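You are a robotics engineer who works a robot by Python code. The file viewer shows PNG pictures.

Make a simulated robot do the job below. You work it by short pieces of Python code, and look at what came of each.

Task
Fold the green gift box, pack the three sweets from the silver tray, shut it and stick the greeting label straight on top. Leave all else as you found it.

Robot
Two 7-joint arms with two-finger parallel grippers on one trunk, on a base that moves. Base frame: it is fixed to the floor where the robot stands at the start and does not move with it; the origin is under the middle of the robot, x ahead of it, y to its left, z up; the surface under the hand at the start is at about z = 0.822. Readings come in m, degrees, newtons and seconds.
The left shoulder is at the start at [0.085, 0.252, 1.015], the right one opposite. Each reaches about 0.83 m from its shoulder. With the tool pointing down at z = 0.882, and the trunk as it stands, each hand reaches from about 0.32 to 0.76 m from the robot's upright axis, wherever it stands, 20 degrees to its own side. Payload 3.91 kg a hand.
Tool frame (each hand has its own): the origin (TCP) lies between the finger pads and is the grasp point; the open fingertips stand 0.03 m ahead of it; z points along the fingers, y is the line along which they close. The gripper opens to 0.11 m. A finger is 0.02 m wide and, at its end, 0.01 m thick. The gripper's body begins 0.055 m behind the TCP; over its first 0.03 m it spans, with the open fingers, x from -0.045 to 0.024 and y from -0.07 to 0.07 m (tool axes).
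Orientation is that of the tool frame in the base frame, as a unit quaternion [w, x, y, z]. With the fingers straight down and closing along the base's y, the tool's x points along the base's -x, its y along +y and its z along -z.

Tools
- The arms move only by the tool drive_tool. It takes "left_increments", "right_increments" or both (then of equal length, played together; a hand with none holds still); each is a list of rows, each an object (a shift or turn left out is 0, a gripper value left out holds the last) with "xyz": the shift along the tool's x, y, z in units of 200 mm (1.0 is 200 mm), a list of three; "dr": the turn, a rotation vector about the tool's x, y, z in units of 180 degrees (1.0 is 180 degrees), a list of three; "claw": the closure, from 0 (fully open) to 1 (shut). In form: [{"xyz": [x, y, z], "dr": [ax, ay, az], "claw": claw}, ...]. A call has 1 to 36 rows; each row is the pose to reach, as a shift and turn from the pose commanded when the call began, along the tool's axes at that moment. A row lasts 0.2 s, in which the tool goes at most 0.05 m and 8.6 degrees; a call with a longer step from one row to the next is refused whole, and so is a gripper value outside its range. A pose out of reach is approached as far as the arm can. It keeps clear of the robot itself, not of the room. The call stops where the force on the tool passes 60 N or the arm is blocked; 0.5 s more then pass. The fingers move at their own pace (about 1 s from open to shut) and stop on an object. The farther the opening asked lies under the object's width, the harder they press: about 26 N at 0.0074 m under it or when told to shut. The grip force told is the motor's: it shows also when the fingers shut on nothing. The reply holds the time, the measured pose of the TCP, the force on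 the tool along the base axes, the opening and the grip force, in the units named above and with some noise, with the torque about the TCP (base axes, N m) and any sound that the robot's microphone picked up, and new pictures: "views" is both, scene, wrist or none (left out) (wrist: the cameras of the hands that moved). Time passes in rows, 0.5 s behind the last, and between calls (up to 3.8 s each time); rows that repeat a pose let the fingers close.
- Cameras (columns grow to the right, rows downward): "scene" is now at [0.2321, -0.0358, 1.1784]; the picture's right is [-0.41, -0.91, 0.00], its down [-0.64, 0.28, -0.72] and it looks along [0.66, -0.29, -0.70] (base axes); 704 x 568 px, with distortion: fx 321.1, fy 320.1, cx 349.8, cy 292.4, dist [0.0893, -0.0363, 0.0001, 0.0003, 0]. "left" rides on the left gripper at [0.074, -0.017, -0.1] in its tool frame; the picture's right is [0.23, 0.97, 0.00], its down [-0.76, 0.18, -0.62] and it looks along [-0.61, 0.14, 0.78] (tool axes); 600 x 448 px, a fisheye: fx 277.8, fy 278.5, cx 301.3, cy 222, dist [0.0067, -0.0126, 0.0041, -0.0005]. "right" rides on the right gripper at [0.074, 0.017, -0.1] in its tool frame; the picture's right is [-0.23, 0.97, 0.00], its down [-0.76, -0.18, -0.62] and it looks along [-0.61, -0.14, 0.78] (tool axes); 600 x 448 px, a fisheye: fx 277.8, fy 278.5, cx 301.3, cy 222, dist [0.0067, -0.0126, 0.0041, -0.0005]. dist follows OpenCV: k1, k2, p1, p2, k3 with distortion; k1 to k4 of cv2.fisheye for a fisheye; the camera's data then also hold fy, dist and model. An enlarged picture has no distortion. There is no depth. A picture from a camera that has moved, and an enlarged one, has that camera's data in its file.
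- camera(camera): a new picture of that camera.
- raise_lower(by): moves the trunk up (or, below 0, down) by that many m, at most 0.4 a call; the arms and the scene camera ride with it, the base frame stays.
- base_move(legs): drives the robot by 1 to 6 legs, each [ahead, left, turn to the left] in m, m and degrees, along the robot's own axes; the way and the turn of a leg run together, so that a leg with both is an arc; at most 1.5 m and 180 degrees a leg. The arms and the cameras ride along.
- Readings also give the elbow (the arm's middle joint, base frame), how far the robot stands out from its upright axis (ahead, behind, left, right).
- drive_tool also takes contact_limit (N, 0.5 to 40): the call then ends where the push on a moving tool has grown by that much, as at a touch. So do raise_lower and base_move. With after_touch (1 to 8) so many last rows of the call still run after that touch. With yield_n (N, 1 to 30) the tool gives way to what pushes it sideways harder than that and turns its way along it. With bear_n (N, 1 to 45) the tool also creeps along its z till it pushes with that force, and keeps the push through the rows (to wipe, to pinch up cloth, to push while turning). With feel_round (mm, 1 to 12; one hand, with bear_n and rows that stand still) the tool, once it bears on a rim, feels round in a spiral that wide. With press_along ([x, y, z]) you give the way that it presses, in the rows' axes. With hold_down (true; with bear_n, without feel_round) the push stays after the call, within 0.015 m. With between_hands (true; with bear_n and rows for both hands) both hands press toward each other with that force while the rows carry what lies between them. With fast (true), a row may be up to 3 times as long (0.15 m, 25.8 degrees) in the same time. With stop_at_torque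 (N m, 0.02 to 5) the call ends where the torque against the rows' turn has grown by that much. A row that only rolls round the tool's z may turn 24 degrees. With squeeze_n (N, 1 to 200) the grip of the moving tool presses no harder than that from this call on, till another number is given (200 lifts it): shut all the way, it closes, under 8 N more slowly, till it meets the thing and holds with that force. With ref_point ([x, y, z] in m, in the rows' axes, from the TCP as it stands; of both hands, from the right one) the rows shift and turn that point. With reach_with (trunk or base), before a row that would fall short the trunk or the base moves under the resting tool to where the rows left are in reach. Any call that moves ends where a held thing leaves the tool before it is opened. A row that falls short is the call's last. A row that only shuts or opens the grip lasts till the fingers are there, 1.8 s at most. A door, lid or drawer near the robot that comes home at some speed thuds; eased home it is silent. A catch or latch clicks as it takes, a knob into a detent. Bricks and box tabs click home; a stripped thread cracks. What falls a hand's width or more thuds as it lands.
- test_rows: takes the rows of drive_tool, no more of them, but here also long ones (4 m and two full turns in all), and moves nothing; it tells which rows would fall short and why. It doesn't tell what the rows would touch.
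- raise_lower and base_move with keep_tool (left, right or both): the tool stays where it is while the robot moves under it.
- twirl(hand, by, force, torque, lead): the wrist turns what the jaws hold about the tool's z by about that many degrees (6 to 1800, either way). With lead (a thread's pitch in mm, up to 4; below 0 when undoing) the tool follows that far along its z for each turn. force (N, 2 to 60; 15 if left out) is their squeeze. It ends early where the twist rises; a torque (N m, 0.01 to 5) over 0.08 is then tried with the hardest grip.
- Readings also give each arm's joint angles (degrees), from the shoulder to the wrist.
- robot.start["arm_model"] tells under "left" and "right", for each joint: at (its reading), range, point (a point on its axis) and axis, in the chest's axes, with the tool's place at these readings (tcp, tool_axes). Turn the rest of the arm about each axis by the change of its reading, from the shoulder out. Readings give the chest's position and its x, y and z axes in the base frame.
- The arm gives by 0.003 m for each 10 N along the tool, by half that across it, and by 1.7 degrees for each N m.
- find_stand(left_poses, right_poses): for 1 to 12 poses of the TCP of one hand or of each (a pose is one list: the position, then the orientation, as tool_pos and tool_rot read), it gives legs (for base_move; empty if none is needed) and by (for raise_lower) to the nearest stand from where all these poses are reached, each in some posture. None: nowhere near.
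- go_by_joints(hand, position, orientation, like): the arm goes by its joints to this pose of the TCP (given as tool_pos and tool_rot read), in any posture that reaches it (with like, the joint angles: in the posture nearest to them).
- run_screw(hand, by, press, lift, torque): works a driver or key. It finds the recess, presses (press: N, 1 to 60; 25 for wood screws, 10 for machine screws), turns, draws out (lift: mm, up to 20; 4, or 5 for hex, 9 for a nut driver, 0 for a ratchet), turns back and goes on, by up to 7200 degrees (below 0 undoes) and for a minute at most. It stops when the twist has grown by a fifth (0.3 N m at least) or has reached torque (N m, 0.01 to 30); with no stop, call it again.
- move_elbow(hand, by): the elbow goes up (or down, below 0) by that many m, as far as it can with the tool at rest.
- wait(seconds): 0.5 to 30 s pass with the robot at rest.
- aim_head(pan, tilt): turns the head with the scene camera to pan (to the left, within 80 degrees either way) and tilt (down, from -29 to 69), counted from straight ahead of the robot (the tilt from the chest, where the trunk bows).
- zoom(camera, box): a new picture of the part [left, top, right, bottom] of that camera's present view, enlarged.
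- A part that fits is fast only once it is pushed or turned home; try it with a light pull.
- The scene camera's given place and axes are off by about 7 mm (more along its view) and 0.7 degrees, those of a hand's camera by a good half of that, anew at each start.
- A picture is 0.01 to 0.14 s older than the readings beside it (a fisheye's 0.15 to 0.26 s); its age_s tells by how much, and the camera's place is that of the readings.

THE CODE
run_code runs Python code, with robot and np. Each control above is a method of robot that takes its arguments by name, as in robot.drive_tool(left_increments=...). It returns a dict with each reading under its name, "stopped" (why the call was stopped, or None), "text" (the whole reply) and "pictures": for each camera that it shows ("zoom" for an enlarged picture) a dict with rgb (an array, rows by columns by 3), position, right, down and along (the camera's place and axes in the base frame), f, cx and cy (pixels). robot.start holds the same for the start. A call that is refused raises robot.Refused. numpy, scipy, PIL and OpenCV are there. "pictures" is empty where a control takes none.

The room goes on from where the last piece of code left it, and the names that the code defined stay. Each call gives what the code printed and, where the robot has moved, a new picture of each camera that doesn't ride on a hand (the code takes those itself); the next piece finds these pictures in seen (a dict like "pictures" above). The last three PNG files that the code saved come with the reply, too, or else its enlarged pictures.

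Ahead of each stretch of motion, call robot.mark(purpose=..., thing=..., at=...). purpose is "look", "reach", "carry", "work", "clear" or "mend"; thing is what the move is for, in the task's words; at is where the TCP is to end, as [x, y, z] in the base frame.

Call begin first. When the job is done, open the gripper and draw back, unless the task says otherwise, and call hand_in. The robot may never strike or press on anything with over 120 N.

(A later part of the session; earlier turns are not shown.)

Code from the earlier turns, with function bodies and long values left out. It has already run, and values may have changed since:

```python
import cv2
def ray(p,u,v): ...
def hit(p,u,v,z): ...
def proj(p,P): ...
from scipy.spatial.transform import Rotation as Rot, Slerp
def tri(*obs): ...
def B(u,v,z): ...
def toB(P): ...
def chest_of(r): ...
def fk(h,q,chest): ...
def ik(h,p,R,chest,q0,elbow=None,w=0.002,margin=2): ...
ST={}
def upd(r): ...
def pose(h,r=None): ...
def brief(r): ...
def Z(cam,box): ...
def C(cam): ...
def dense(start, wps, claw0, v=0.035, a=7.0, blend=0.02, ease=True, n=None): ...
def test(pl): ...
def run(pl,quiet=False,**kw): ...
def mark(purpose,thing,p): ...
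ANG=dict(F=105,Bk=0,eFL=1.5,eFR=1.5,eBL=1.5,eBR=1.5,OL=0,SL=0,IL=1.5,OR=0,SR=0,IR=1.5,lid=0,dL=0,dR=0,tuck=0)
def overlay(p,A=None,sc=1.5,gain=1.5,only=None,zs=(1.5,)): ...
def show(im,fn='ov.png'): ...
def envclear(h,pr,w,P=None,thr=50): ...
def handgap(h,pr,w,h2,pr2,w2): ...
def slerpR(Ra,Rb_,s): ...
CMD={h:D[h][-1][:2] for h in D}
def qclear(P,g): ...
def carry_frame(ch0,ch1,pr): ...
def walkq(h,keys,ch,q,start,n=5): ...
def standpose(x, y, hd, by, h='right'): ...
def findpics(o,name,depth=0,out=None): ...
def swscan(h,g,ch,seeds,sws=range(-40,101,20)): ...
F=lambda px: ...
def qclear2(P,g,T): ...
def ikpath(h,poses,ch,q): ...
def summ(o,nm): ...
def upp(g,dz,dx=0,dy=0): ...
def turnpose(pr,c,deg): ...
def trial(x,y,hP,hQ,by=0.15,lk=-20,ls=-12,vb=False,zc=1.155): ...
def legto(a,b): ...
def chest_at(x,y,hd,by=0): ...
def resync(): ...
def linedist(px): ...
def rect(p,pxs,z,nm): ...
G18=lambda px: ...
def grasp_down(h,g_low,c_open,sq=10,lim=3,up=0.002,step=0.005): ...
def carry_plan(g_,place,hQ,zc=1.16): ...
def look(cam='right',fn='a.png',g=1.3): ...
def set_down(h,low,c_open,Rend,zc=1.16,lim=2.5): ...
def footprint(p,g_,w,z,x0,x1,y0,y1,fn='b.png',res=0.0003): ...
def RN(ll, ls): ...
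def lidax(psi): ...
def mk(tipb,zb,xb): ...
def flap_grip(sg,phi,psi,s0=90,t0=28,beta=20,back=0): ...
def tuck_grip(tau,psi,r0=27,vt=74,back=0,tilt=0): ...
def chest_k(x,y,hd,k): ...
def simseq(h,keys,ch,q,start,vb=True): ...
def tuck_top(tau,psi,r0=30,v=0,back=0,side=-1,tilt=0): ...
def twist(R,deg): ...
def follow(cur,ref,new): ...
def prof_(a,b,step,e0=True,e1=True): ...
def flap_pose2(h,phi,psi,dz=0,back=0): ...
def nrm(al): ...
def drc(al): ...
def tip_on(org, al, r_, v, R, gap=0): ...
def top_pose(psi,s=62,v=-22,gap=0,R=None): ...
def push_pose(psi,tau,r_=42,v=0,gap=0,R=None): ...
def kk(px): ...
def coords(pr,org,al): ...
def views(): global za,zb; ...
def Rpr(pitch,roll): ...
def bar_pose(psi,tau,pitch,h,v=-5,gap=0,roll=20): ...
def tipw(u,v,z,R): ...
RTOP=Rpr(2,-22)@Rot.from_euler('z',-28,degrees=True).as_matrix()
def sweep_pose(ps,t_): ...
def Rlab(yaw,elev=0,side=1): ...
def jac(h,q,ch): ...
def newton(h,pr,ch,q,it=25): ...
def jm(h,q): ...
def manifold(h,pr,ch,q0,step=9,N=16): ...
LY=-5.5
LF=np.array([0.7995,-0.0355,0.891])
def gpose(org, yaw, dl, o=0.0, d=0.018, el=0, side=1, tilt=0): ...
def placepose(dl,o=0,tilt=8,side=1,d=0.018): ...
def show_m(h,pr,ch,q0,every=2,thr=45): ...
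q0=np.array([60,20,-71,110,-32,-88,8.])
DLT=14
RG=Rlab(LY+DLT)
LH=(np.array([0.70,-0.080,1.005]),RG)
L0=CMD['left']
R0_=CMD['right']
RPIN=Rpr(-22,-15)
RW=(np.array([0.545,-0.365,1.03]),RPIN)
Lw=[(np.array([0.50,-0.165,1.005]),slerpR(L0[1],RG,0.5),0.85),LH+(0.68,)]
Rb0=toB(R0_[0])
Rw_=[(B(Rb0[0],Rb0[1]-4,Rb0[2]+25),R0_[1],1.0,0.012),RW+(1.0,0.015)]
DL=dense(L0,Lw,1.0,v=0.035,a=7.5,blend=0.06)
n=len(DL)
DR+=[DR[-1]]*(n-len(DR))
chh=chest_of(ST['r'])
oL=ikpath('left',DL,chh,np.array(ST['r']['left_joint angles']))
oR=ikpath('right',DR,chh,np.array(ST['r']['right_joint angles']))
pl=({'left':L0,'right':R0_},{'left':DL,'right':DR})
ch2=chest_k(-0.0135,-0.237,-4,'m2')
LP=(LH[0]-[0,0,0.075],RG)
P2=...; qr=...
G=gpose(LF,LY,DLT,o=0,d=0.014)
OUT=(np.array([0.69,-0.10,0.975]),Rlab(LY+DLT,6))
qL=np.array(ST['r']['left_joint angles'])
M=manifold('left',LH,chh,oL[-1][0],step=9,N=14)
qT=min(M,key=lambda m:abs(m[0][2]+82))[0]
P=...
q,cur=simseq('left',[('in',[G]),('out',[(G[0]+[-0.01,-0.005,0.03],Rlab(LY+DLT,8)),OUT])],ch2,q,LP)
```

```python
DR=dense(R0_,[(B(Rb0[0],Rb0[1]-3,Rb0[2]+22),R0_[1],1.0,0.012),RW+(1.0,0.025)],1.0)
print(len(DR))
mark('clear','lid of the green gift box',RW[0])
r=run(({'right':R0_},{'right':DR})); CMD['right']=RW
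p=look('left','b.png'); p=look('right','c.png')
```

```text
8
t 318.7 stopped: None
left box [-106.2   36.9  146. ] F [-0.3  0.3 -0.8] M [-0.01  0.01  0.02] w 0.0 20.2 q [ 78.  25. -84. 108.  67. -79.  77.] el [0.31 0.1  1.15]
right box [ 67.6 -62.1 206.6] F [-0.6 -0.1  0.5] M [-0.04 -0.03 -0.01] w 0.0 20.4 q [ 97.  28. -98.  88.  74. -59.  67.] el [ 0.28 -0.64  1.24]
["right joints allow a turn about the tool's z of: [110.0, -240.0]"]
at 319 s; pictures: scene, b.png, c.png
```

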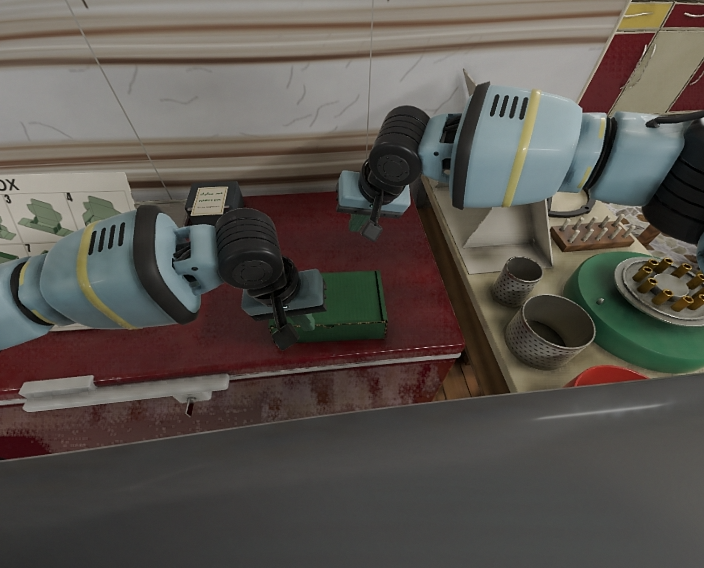

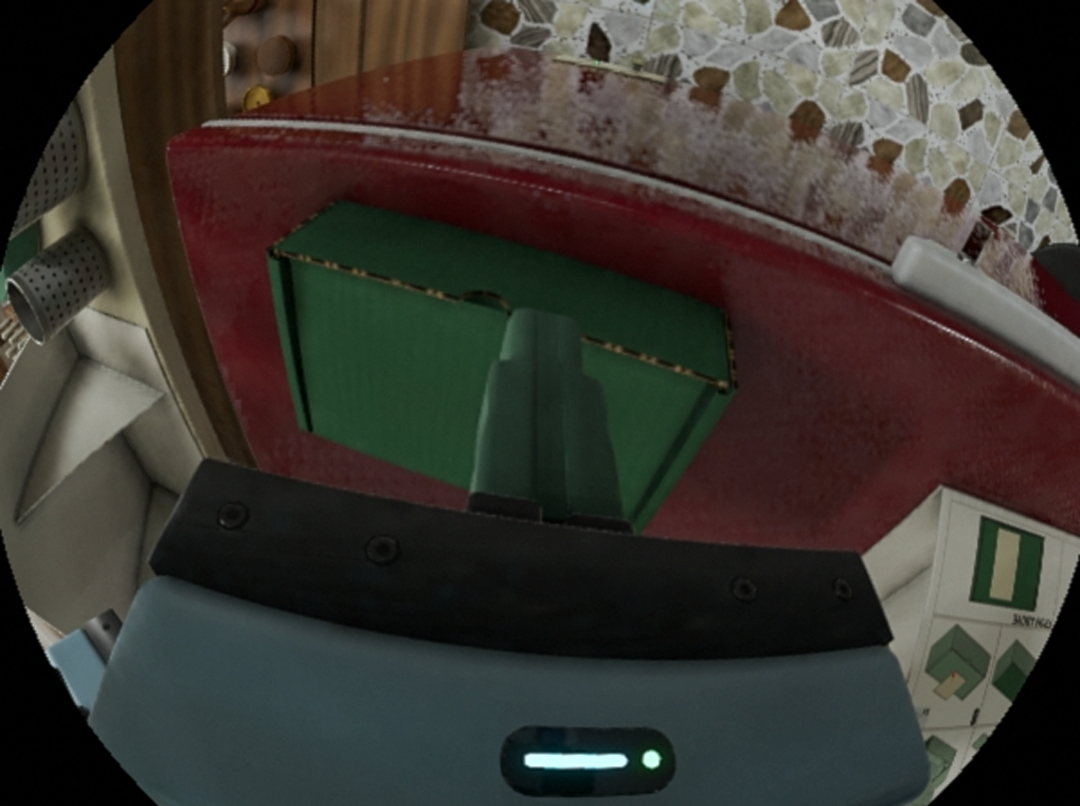

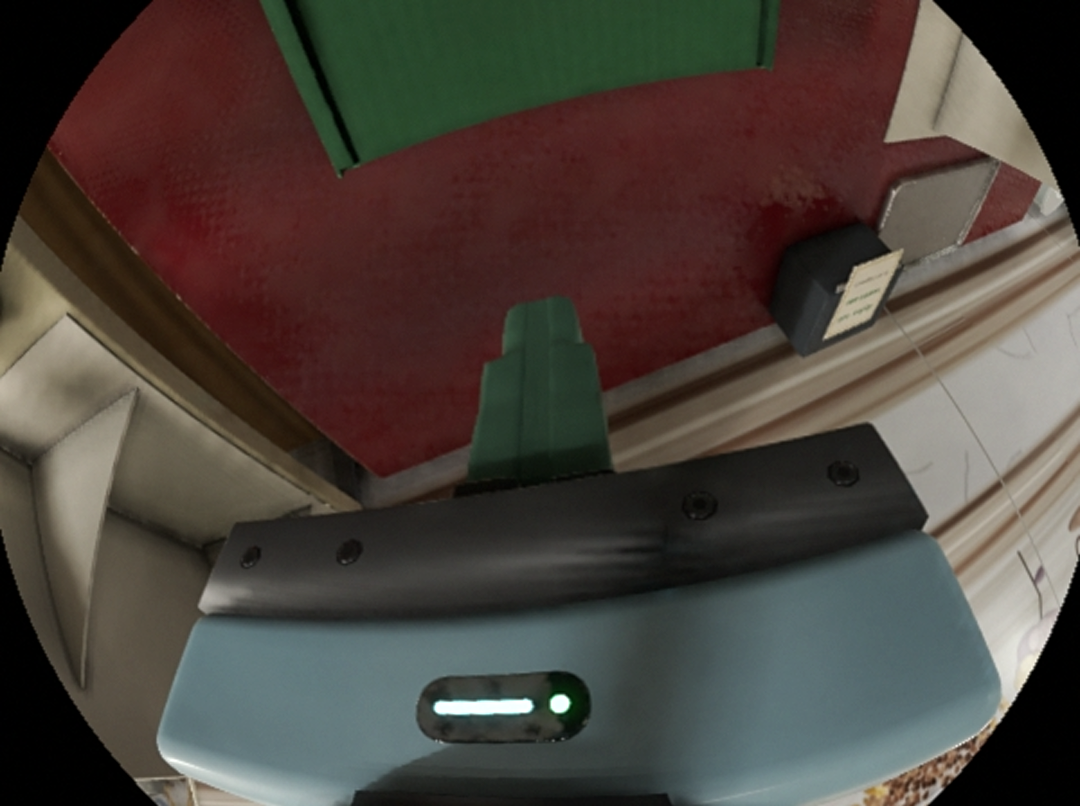

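```python
def up_(z,g=1.6,s=1.5,rot=0): return cv2.resize(np.rot90(np.clip(z['rgb']*g,0,255).astype(np.uint8),rot).copy(),None,fx=s,fy=s,interpolation=cv2.INTER_CUBIC)
z=Z('left',[135,100,235,200]); z2=Z('left',[335,155,435,255]); show(np.hstack([up_(z,2,1),up_(z2,2,1)]),'a.png')
ZR=Z('right',[420,110,520,210]); show(up_(ZR),'b.png')
ZS=Z('scene',[172,165,252,235]); show(up_(ZS,1.4),'c.png')
```

```text
at 319 s; pictures: a.png, b.png, c.png
```

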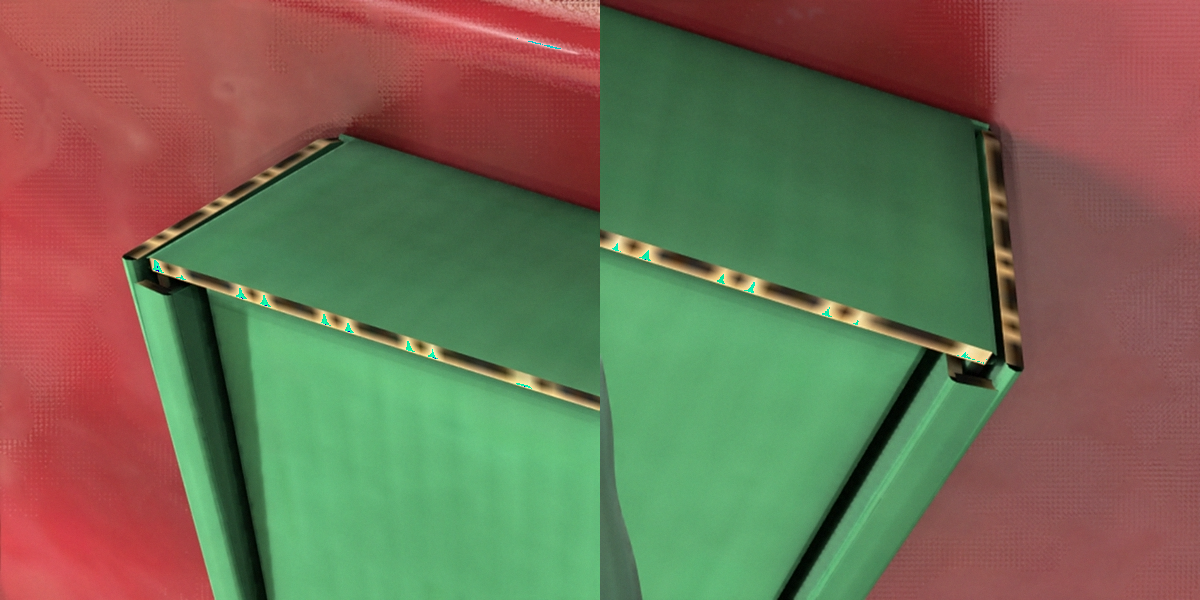

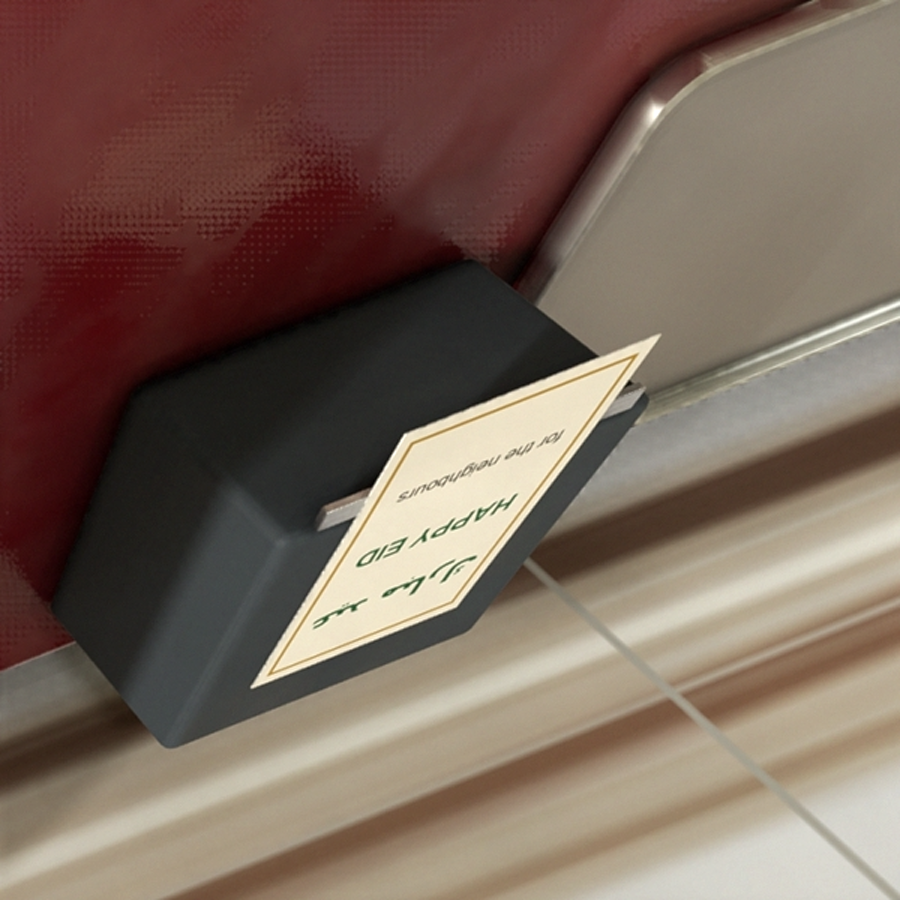

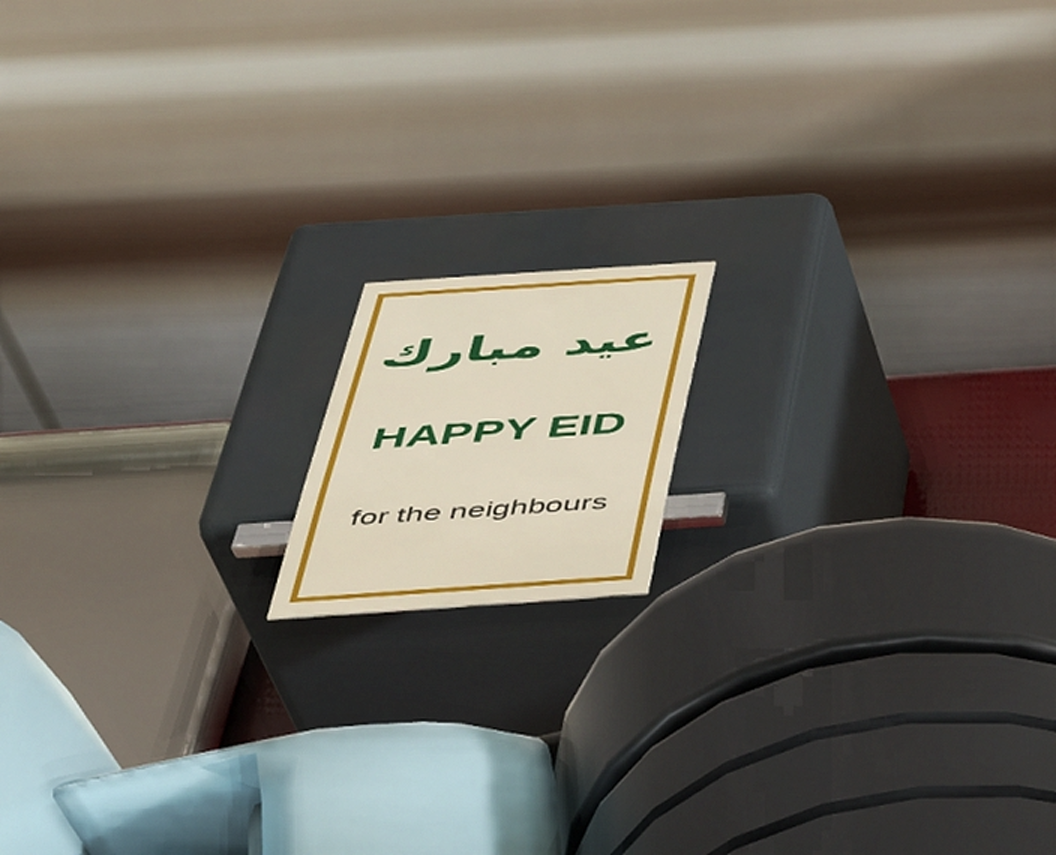

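```python
f15=lambda u,v:((u+0.5)/1.5-0.5,(v+0.5)/1.5-0.5)
pr_={'FL':((268,620),(661,334)),'FR':((649,594),(404,433)),'BR':((716,261),(251,687)),'BL':((365,283),(455,607)),'barR':((724,508),(322,512)),'barR2':((723,492),(327,528)),'barL':((232,545),(644,388))}
LC={}
for k,(a,b) in pr_.items():
    P,e=tri((ZS,*f15(*a)),(ZR,*f15(*b))); LC[k]=P; print(k,P.round(4),e,'| at z=.891',hit(ZS,*f15(*a),0.891).round(4),hit(ZR,*f15(*b),0.891).round(4))
print(np.linalg.norm(LC['FL']-LC['FR']),np.linalg.norm(LC['BL']-LC['BR']),np.linalg.norm(LC['FL']-LC['BL']),np.linalg.norm(LC['FR']-LC['BR']))
d=(LC['BL']+LC['BR']-LC['FL']-LC['FR']); print(np.degrees(np.arctan2(d[1],d[0])),(LC['FL']+LC['FR'])/2)
```

```text
FL [0.7915 0.0027 0.8941] [0.0007, 0.0007] | at z=.891 [0.7968 0.0044 0.891 ] [0.7957 0.0075 0.891 ]
FR [ 0.7843 -0.0735  0.8943] [0.0009, 0.0009] | at z=.891 [ 0.7902 -0.0723  0.891 ] [ 0.7883 -0.0696  0.891 ]
BR [ 0.8998 -0.083   0.8942] [0.0012, 0.0012] | at z=.891 [ 0.9069 -0.0821  0.891 ] [ 0.9044 -0.0794  0.891 ]
BL [ 0.9078 -0.0064  0.8935] [0.0011, 0.0011] | at z=.891 [ 0.9137 -0.0052  0.891 ] [ 0.9111 -0.0032  0.891 ]
barR [ 0.8099 -0.0874  0.8933] [0.0018, 0.0018] | at z=.891 [ 0.8161 -0.0866  0.891 ] [ 0.8106 -0.0857  0.891 ]
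barR2 [ 0.8112 -0.0883  0.8973] [0.001, 0.001] | at z=.891 [ 0.8217 -0.0863  0.891 ] [ 0.8208 -0.0807  0.891 ]
barL [0.8182 0.0128 0.8934] [0.0011, 0.0011] | at z=.891 [0.8235 0.0142 0.891 ] [0.8205 0.0159 0.891 ]
0.07654309102731632 0.07699570027263293 0.11670817172592586 0.11592470921158844
-4.585854417168613 [ 0.7879 -0.0354  0.8942]
at 319 s; pictures: none, as the robot has not moved
```

```python
LY=-4.6; LF=np.array([0.790,-0.034,0.893]); DLT=13; RG=Rlab(LY+DLT)
LH=(np.array([0.697,-0.075,1.005]),RG)
qq=Rot.from_matrix(RG).as_quat(); qw=[float(qq[3]),float(qq[0]),float(qq[1]),float(qq[2])]
mark('reach','greeting label',LH[0])
r=upd(robot.go_by_joints(hand='left',position=[float(x) for x in LH[0]],orientation=qw,like=[float(x) for x in qT])); brief(r); print(pose('left')[0], r['chest position'])
p=look('scene','a.png',1.1); p=look('left','b.png')
```

```text
t 321.9 stopped: None
left box [178.5 246.5 182.5] F [ 0.5  0.9 -0.7] M [-0.01  0.01  0.02] w 0.0 20.4 q [ 66.  23. -79.  66. -36. -57.  16.] el [0.29 0.1  1.09]
right box [ 67.  -62.1 205.3] F [0.8 0.2 0. ] M [-0.02 -0.01  0.02] w 0.0 20.4 q [ 97.  28. -98.  88.  74. -59.  67.] el [ 0.27 -0.64  1.24]
[ 0.698  -0.0752  1.0045] [-0.0253, -0.2369, 1.2571]
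at 322 s; pictures: scene, a.png, b.png
```

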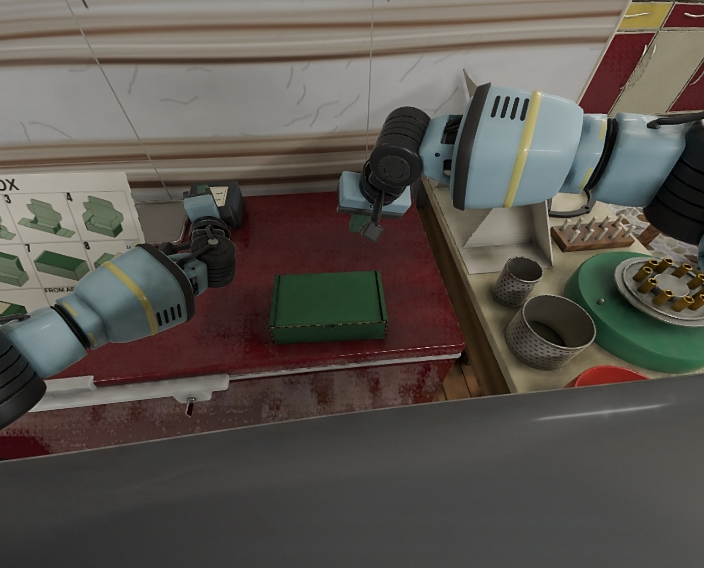

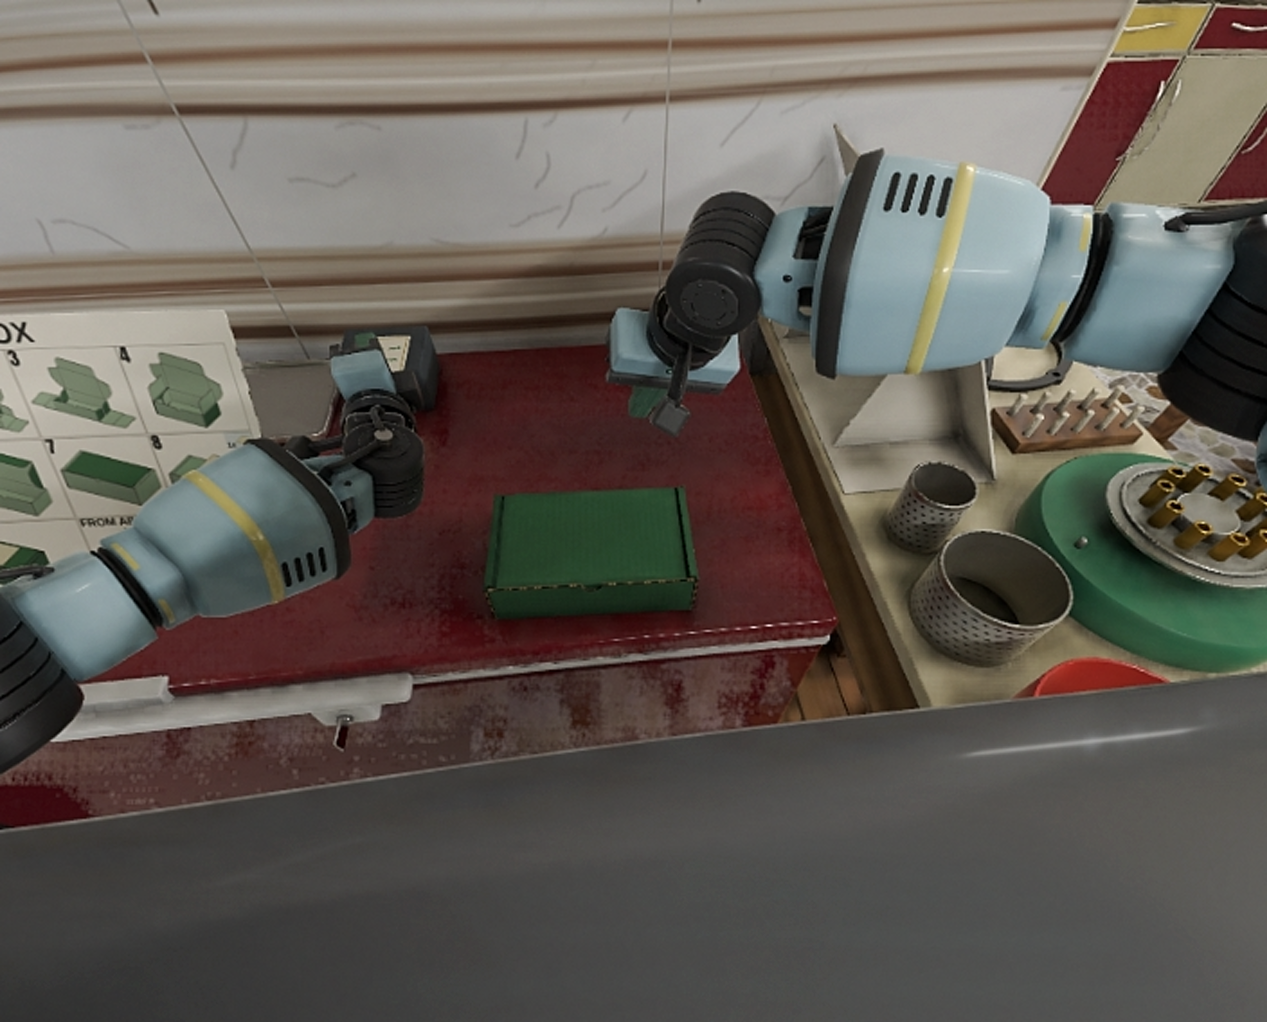

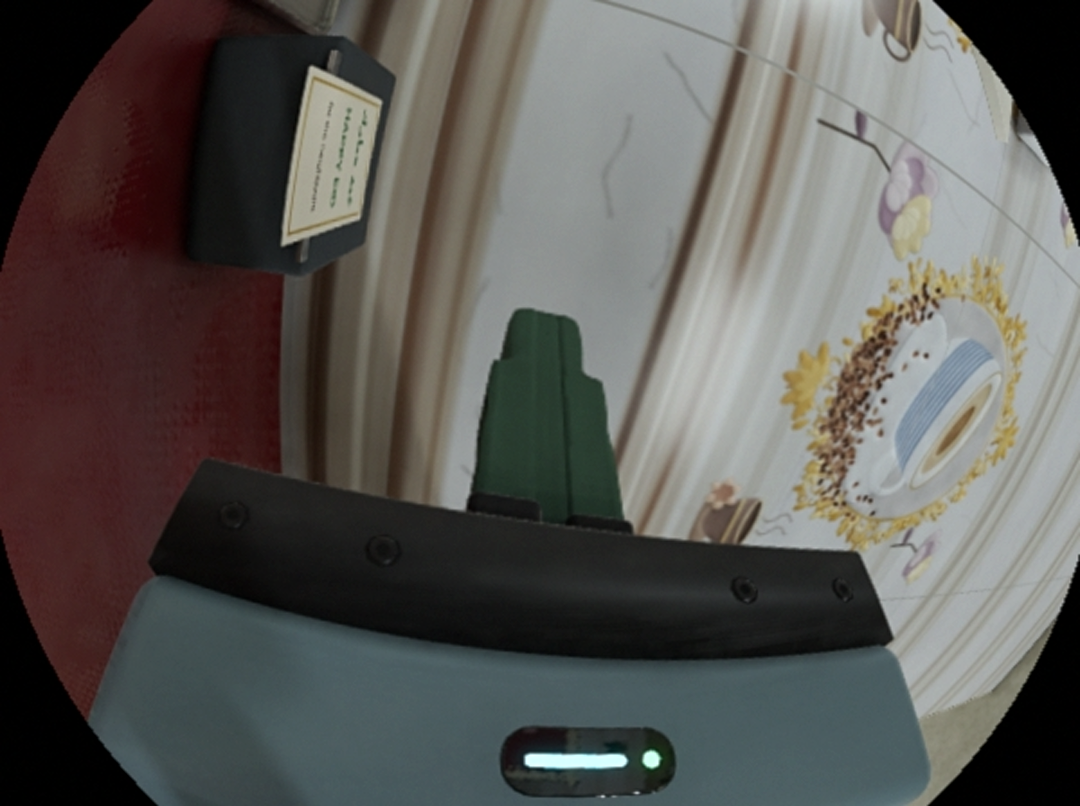

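```python
ZL1=Z('left',[125,20,245,150]); show(up_(ZL1),'a.png')
ZB=Z('scene',[260,255,400,355]); show(up_(ZB,2.0),'b.png')
show(overlay(ZB,dict(ANG,lid=91,tuck=90),sc=1.5,gain=2.0,only=None),'c.png')
```

```text
at 322 s; pictures: a.png, b.png, c.png
```

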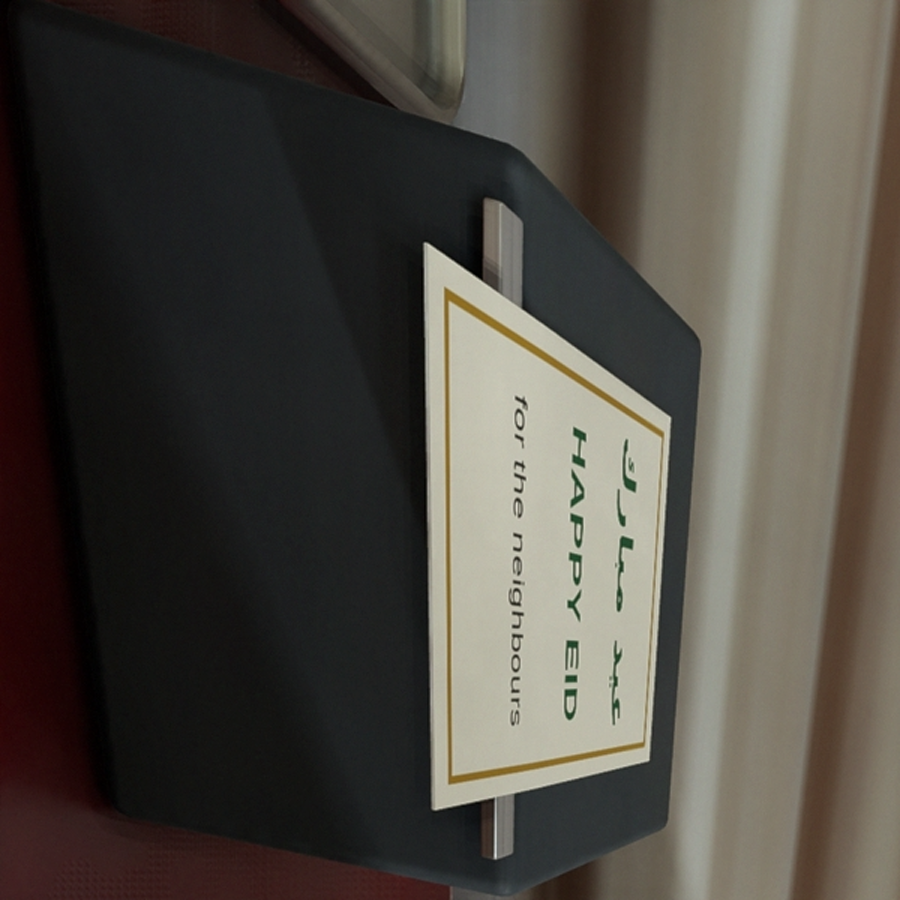

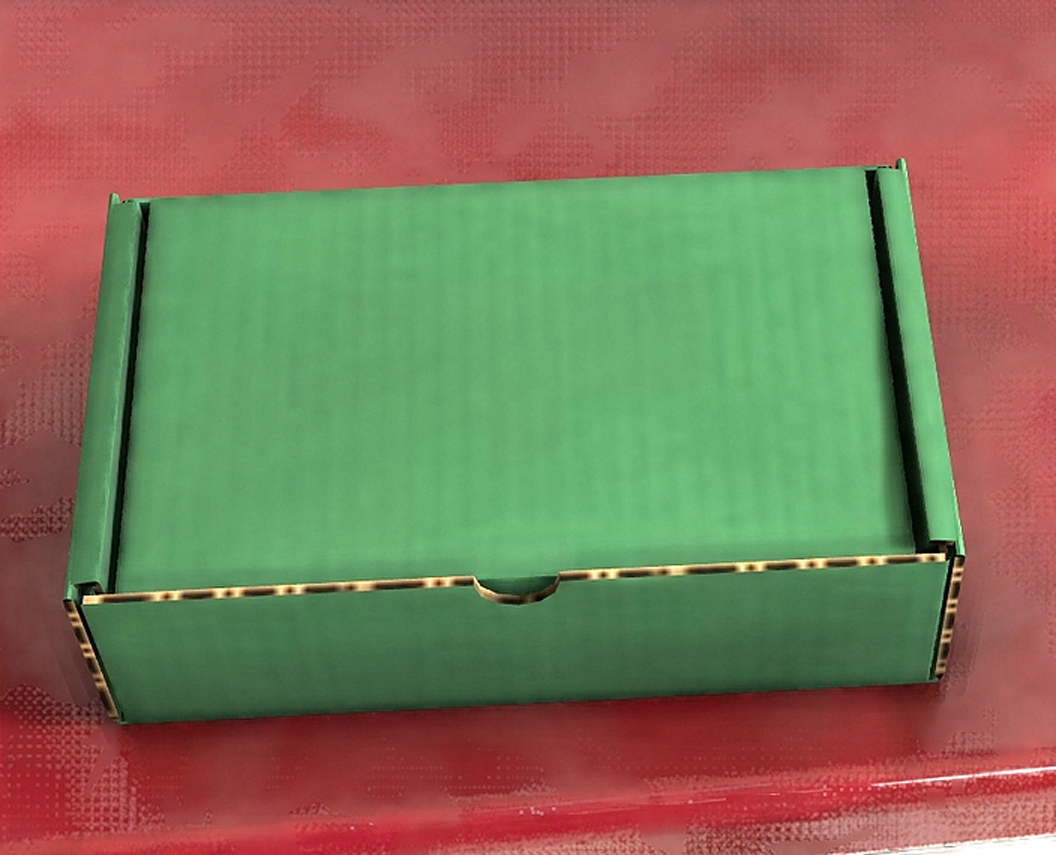

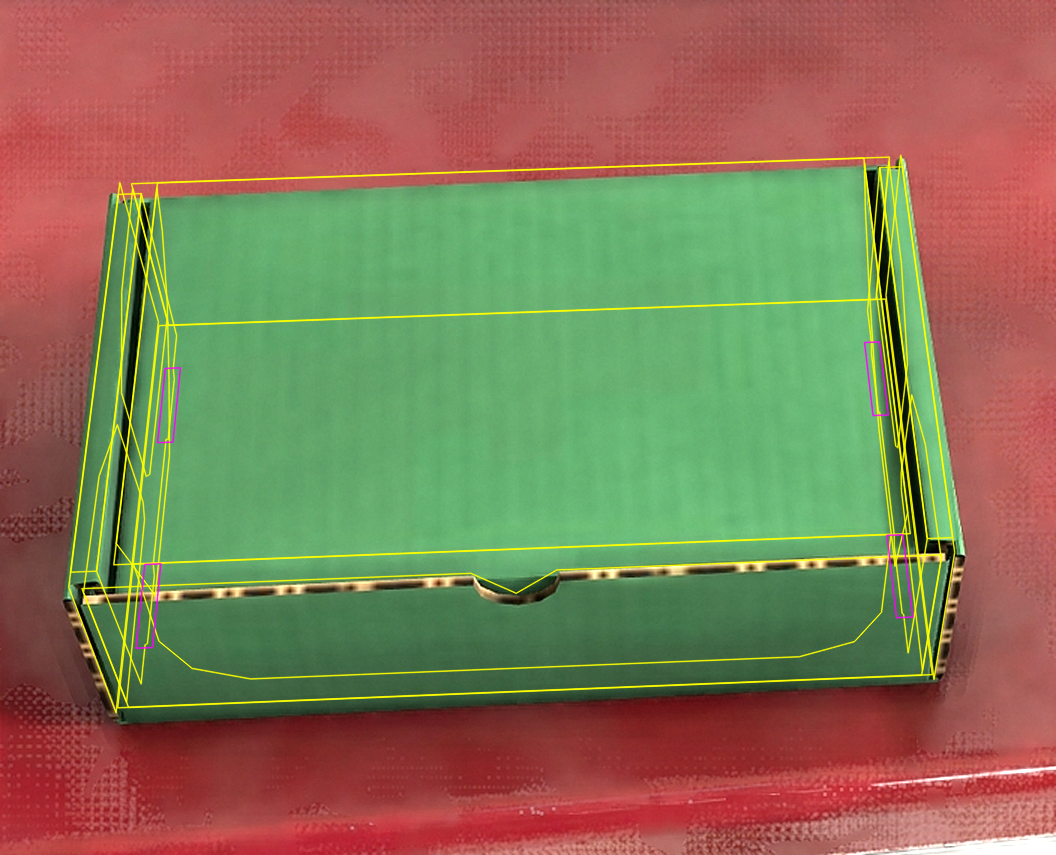

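```python
pl1={'FL':(424,242),'FR':(433,810),'BR':(650,760),'BL':(671,417)}
for k,c in pl1.items():
    a,b=pr_[k]; P,e=tri((ZS,*f15(*a)),(ZR,*f15(*b)),(ZL1,*f15(*c))); print(k,P.round(4),e,hit(ZL1,*f15(*c),0.893).round(4))
LP=(LH[0]-[0,0,0.075],RG)
mark('reach','greeting label',LP[0])
r=upd(robot.raise_lower(by=-0.075,keep_tool='right')); brief(r); print(pose('left')[0],pose('right')[0],r['chest position'],r['chest axes'])
p=look('scene','a.png',1.1); p=look('left','b.png'); p=look('right','c.png')
```

```text
FL [0.7922 0.0033 0.8941] [0.0006, 0.001, 0.0009] [0.7965 0.0041 0.893 ]
FR [ 0.7838 -0.0738  0.8949] [0.0007, 0.001, 0.0003] [ 0.7886 -0.0753  0.893 ]
BR [ 0.8978 -0.0838  0.8961] [0.0006, 0.002, 0.0015] [ 0.914  -0.0871  0.893 ]
BL [ 0.906  -0.0072  0.8956] [0.0004, 0.0022, 0.002] [ 0.9225 -0.0064  0.893 ]
t 323.8 stopped: None
left box [176.6 246.8 109.1] F [ 0.5  0.3 -0.9] M [ 0.01 -0.01  0.01] w 0.0 20.3 q [ 57.  18. -41.  81. -49. -48. -10.] el [0.26 0.08 0.92]
right box [ 66.8 -62.6 206.9] F [ 0.2 -0.9  0.2] M [0.02 0.02 0.01] w 0.0 20.4 q [117.  33. -91. 101.  76. -70.  73.] el [ 0.31 -0.67  1.19]
[ 0.6962 -0.0746  0.9311] [ 0.5422 -0.3646  1.0289] [0.0218, -0.2387, 1.1824] [[0.9184, -0.0627, -0.3907], [0.0681, 0.9977, 0.0], [0.3898, -0.0266, 0.9205]]
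at 324 s; pictures: scene, a.png, b.png, c.png
```

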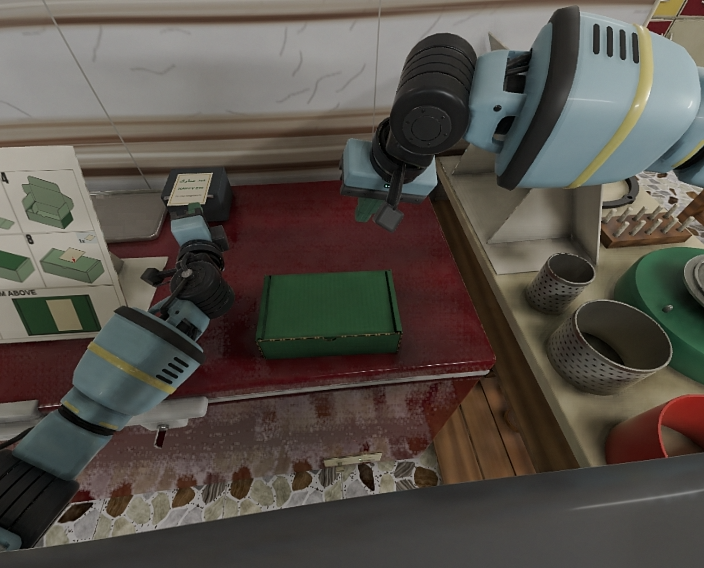

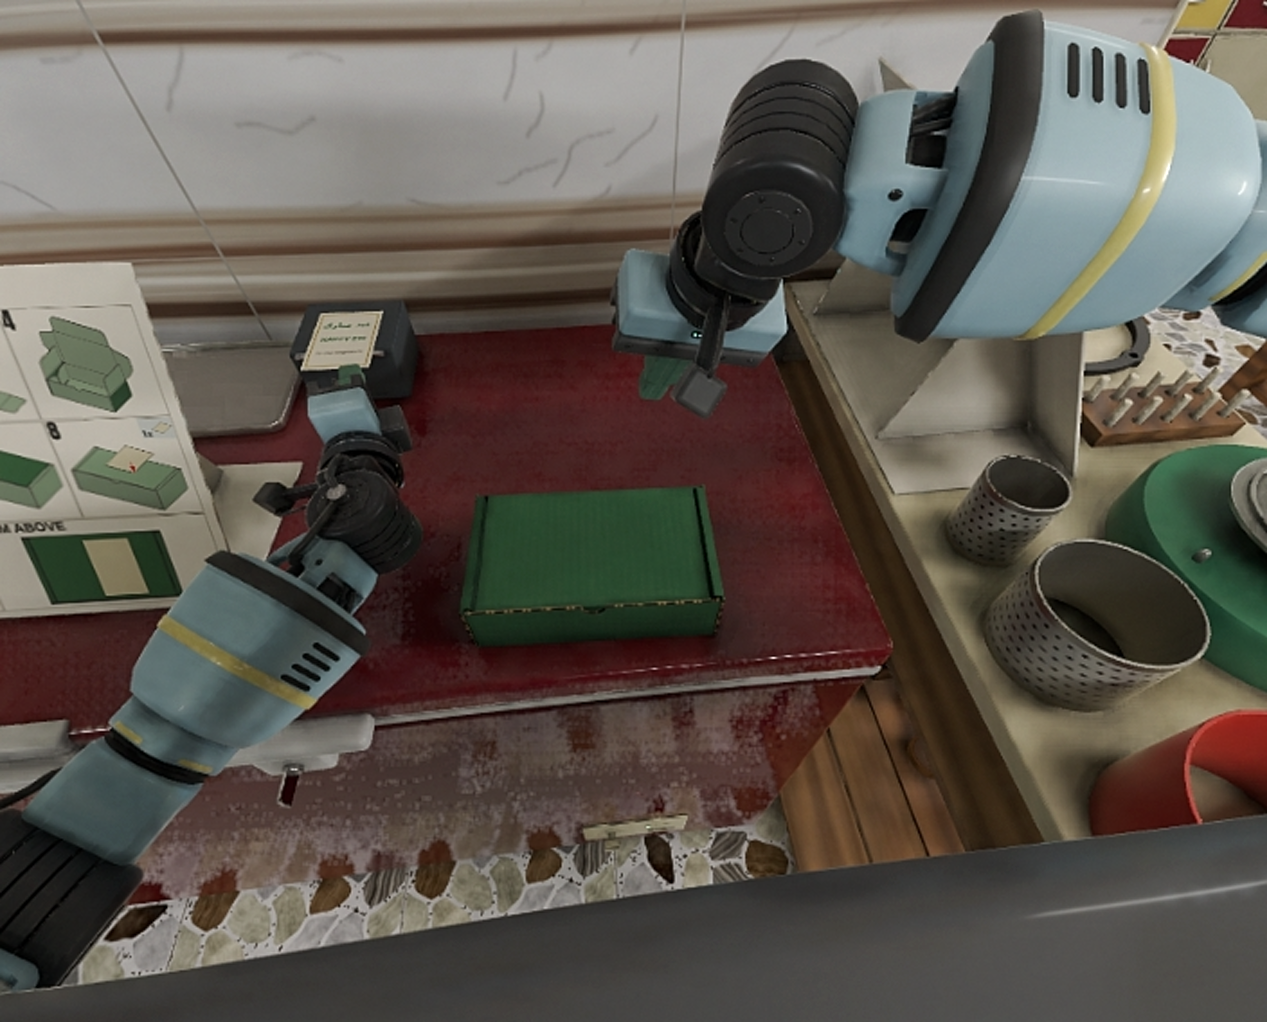

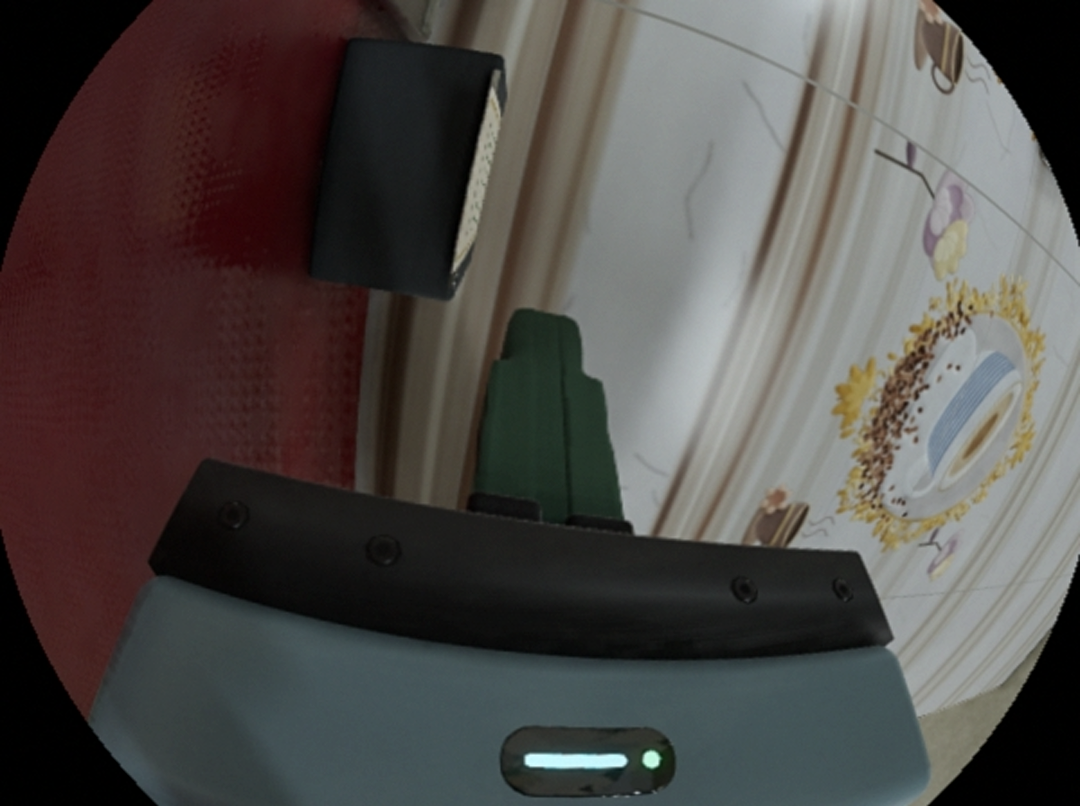

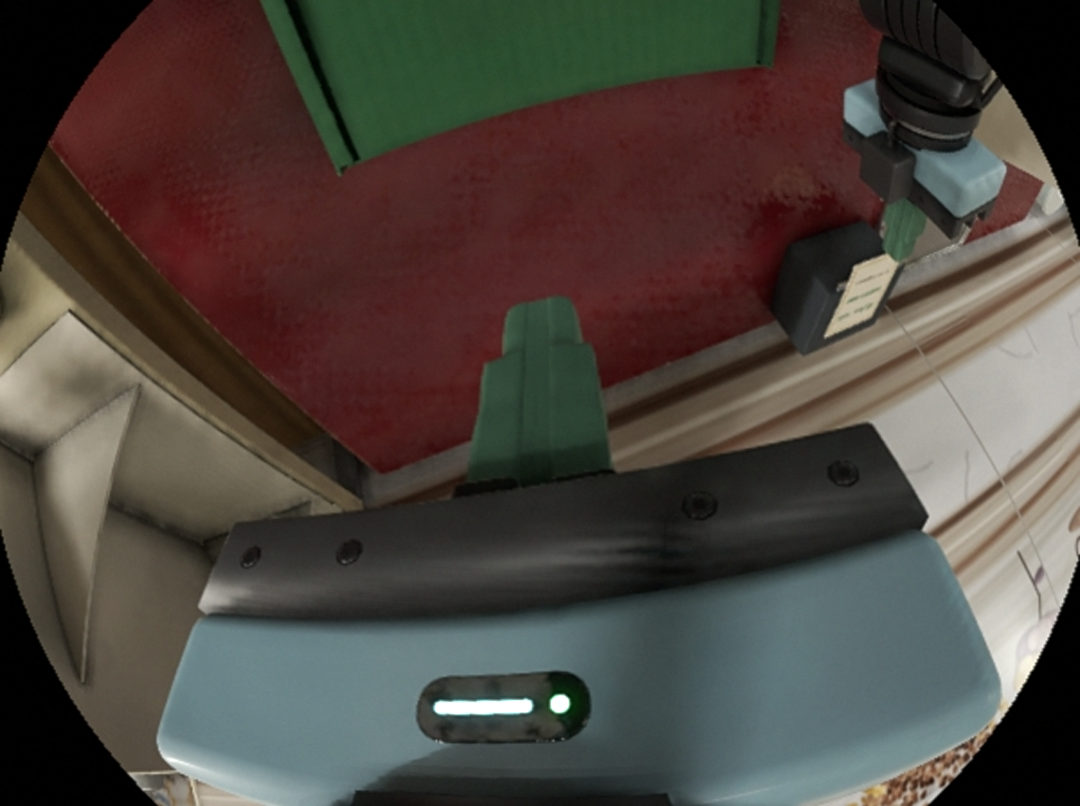

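```python
ps=C('scene'); ch2=chest_of(ST['r']); qL=np.array(ST['r']['left_joint angles']); _,_,P=fk('left',qL,ch2); print(P.round(3),ps['position'])
ax=(P[5]-P[3])/np.linalg.norm(P[5]-P[3])
def raydist(p,u,v,a,ax):
    o,d=ray(p,u,v); n=np.cross(d,ax); n/=np.linalg.norm(n); dist=(o-a)@n
    t=np.linalg.lstsq(np.array([d,-ax]).T,a-o,rcond=None)[0][1]; return round(dist*1000),round(t*1000)
for uv in [(213,552),(368,640),(157,620),(310,708),(131,690),(245,742),(105,730),(207,778)]:
    print(uv,raydist(ps,uv[0]/1.8,uv[1]/1.8,P[3],ax))
a2=P[5]; tz=pose('left')[1][:,2]
for uv in [(420,535),(306,505),(400,570)]:
    o,d=ray(ps,uv[0]/1.8,uv[1]/1.8); print(uv,np.linalg.norm(np.cross(a2-o,d)))
ZL2=Z('left',[210,25,330,175]); show(up_(ZL2),'a.png')
ZS2=Z('scene',[155,160,240,235]); show(up_(ZS2,1.4),'b.png')
for el in (0,3):
    G=gpose(LF+[0,0,0.0015],LY,DLT,o=0,d=0.015,el=el)
    o=ikpath('left',dense(pose('left'),[G],0,v=0.02),ch2,qL); print(el,o[-1][0].round(0),o[-1][2][[3,5]].round(3),envclear('left',G,20,o[-1][2],60))
```

```text
[[ 0.053 -0.058  1.175]
 [ 0.057  0.011  1.175]
 [ 0.112  0.038  1.095]
 [ 0.26   0.081  0.918]
 [ 0.349  0.03   0.906]
 [ 0.509 -0.101  0.932]
 [ 0.564 -0.093  0.932]] [ 0.1599 -0.2665  1.3304]
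(213, 552) (-63, 225)
(368, 640) (62, 231)
(157, 620) (-56, 171)
(310, 708) (60, 170)
(131, 690) (-37, 129)
(245, 742) (40, 133)
(105, 730) (-31, 104)
(207, 778) (36, 105)
(420, 535) 0.045126569726590605
(306, 505) 0.04530402185079796
(400, 570) 0.04916097801166687
0 [ 68.  13. -43.  51. -64. -35.  12.] [[ 0.308  0.048  0.956]
 [ 0.587 -0.067  0.895]] {'card:cam': 29, 'disp:f-': 6, 'counter:wjoint': 17}
3 [ 67.  13. -41.  53. -56. -34.   4.] [[ 0.307  0.05   0.956]
 [ 0.588 -0.067  0.906]] {'card:cam': 36, 'disp:f-': 6, 'counter:body': 26}
at 324 s; pictures: a.png, b.png
```

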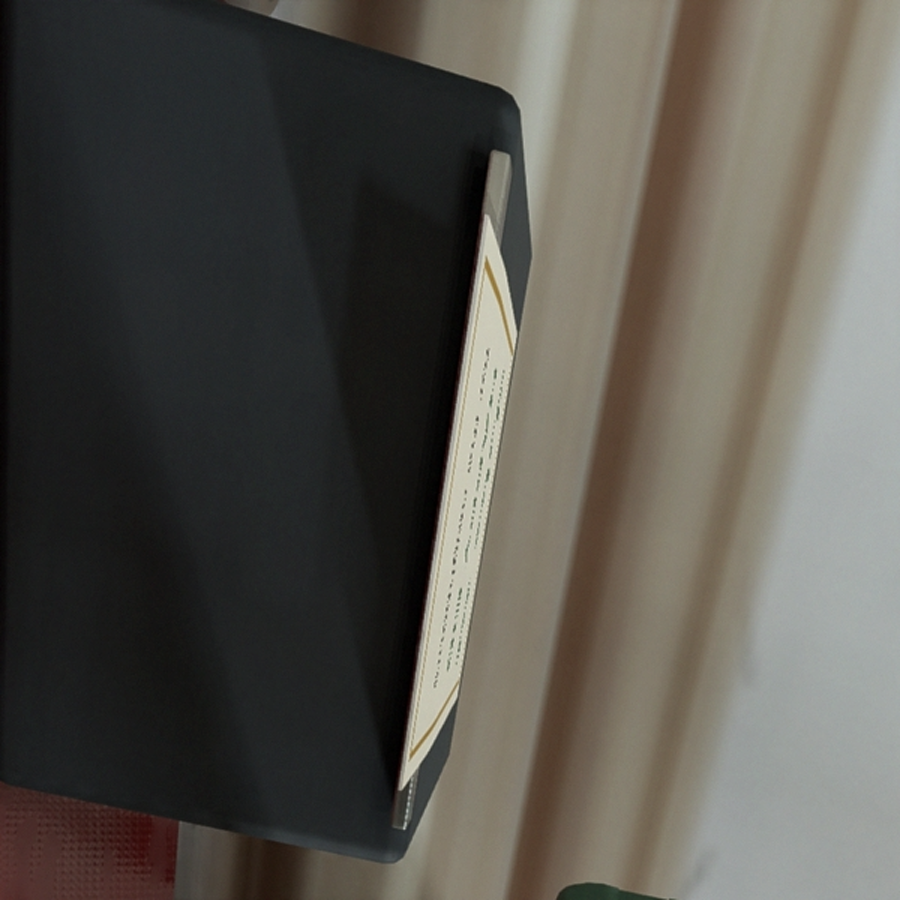

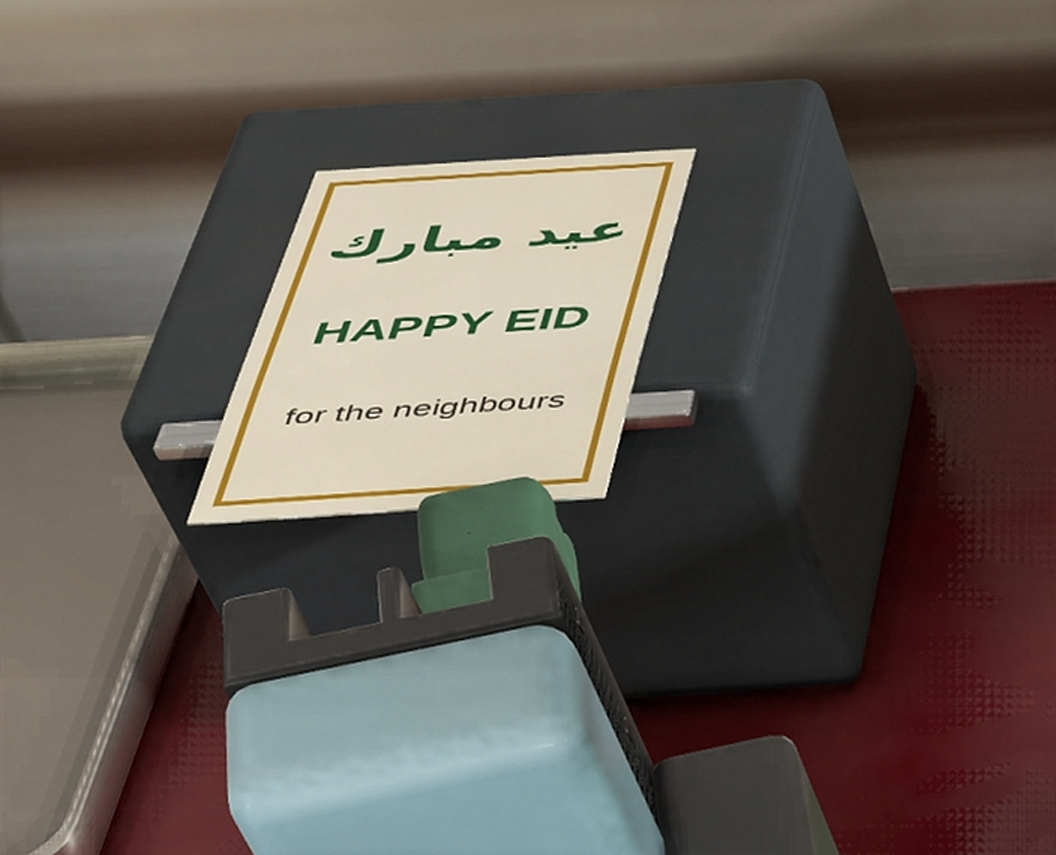

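```python
pl2={'FL':(485,214),'FR':(400,790),'BL':(518,335),'BR':(458,700)}
ps2={'FL':(188,524),'FR':(606,498),'BR':(695,149),'BL':(315,171)}
LC={}
for k in pl2:
    P,e=tri((ZL1,*f15(*pl1[k])),(ZL2,*f15(*pl2[k]))); P3,e3=tri((ZL1,*f15(*pl1[k])),(ZL2,*f15(*pl2[k])),(ZS2,*f15(*ps2[k])),(ZR,*f15(*pr_[k][1]))); LC[k]=P3
    print(k,P.round(4),e,P3.round(4),e3)
for nm,a,b in (('barL',(484,198),(490,151)),('barR',(497,858),(404,828))):
    print(nm,tri((ZL1,*f15(*a)),(ZL2,*f15(*b))))
# where the left camera puts its own shut fingertips
pL=C('left'); p0,R0=pose('left'); print(proj(pL,[p0+R0@np.array([0.01,y,0.03]) for y in (-0.01,0,0.01)])*1.8)
```

```text
FL [0.7874 0.0028 0.8971] [0.0006, 0.0006] [0.7906 0.0026 0.8956] [0.001, 0.0013, 0.0003, 0.0016]
FR [ 0.7786 -0.0728  0.8975] [0.0006, 0.0006] [ 0.7824 -0.0742  0.896 ] [0.0008, 0.0012, 0.0004, 0.0015]
BL [ 0.9021 -0.0075  0.8987] [0.0008, 0.0008] [ 0.9037 -0.008   0.8971] [0.0016, 0.0015, 0.0002, 0.0029]
BR [ 0.8931 -0.0835  0.8989] [0.0011, 0.0011] [ 0.8955 -0.0844  0.8975] [0.0016, 0.0015, 0.0005, 0.0025]
barL (array([0.8139, 0.0124, 0.8945]), [0.0007, 0.0007])
barR (array([ 0.8032, -0.087 ,  0.8972]), [0.0007, 0.0007])
[[514.9339 298.9969]
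 [548.3884 305.8541]
 [581.2317 312.8669]]
at 324 s; pictures: none, as the robot has not moved
```

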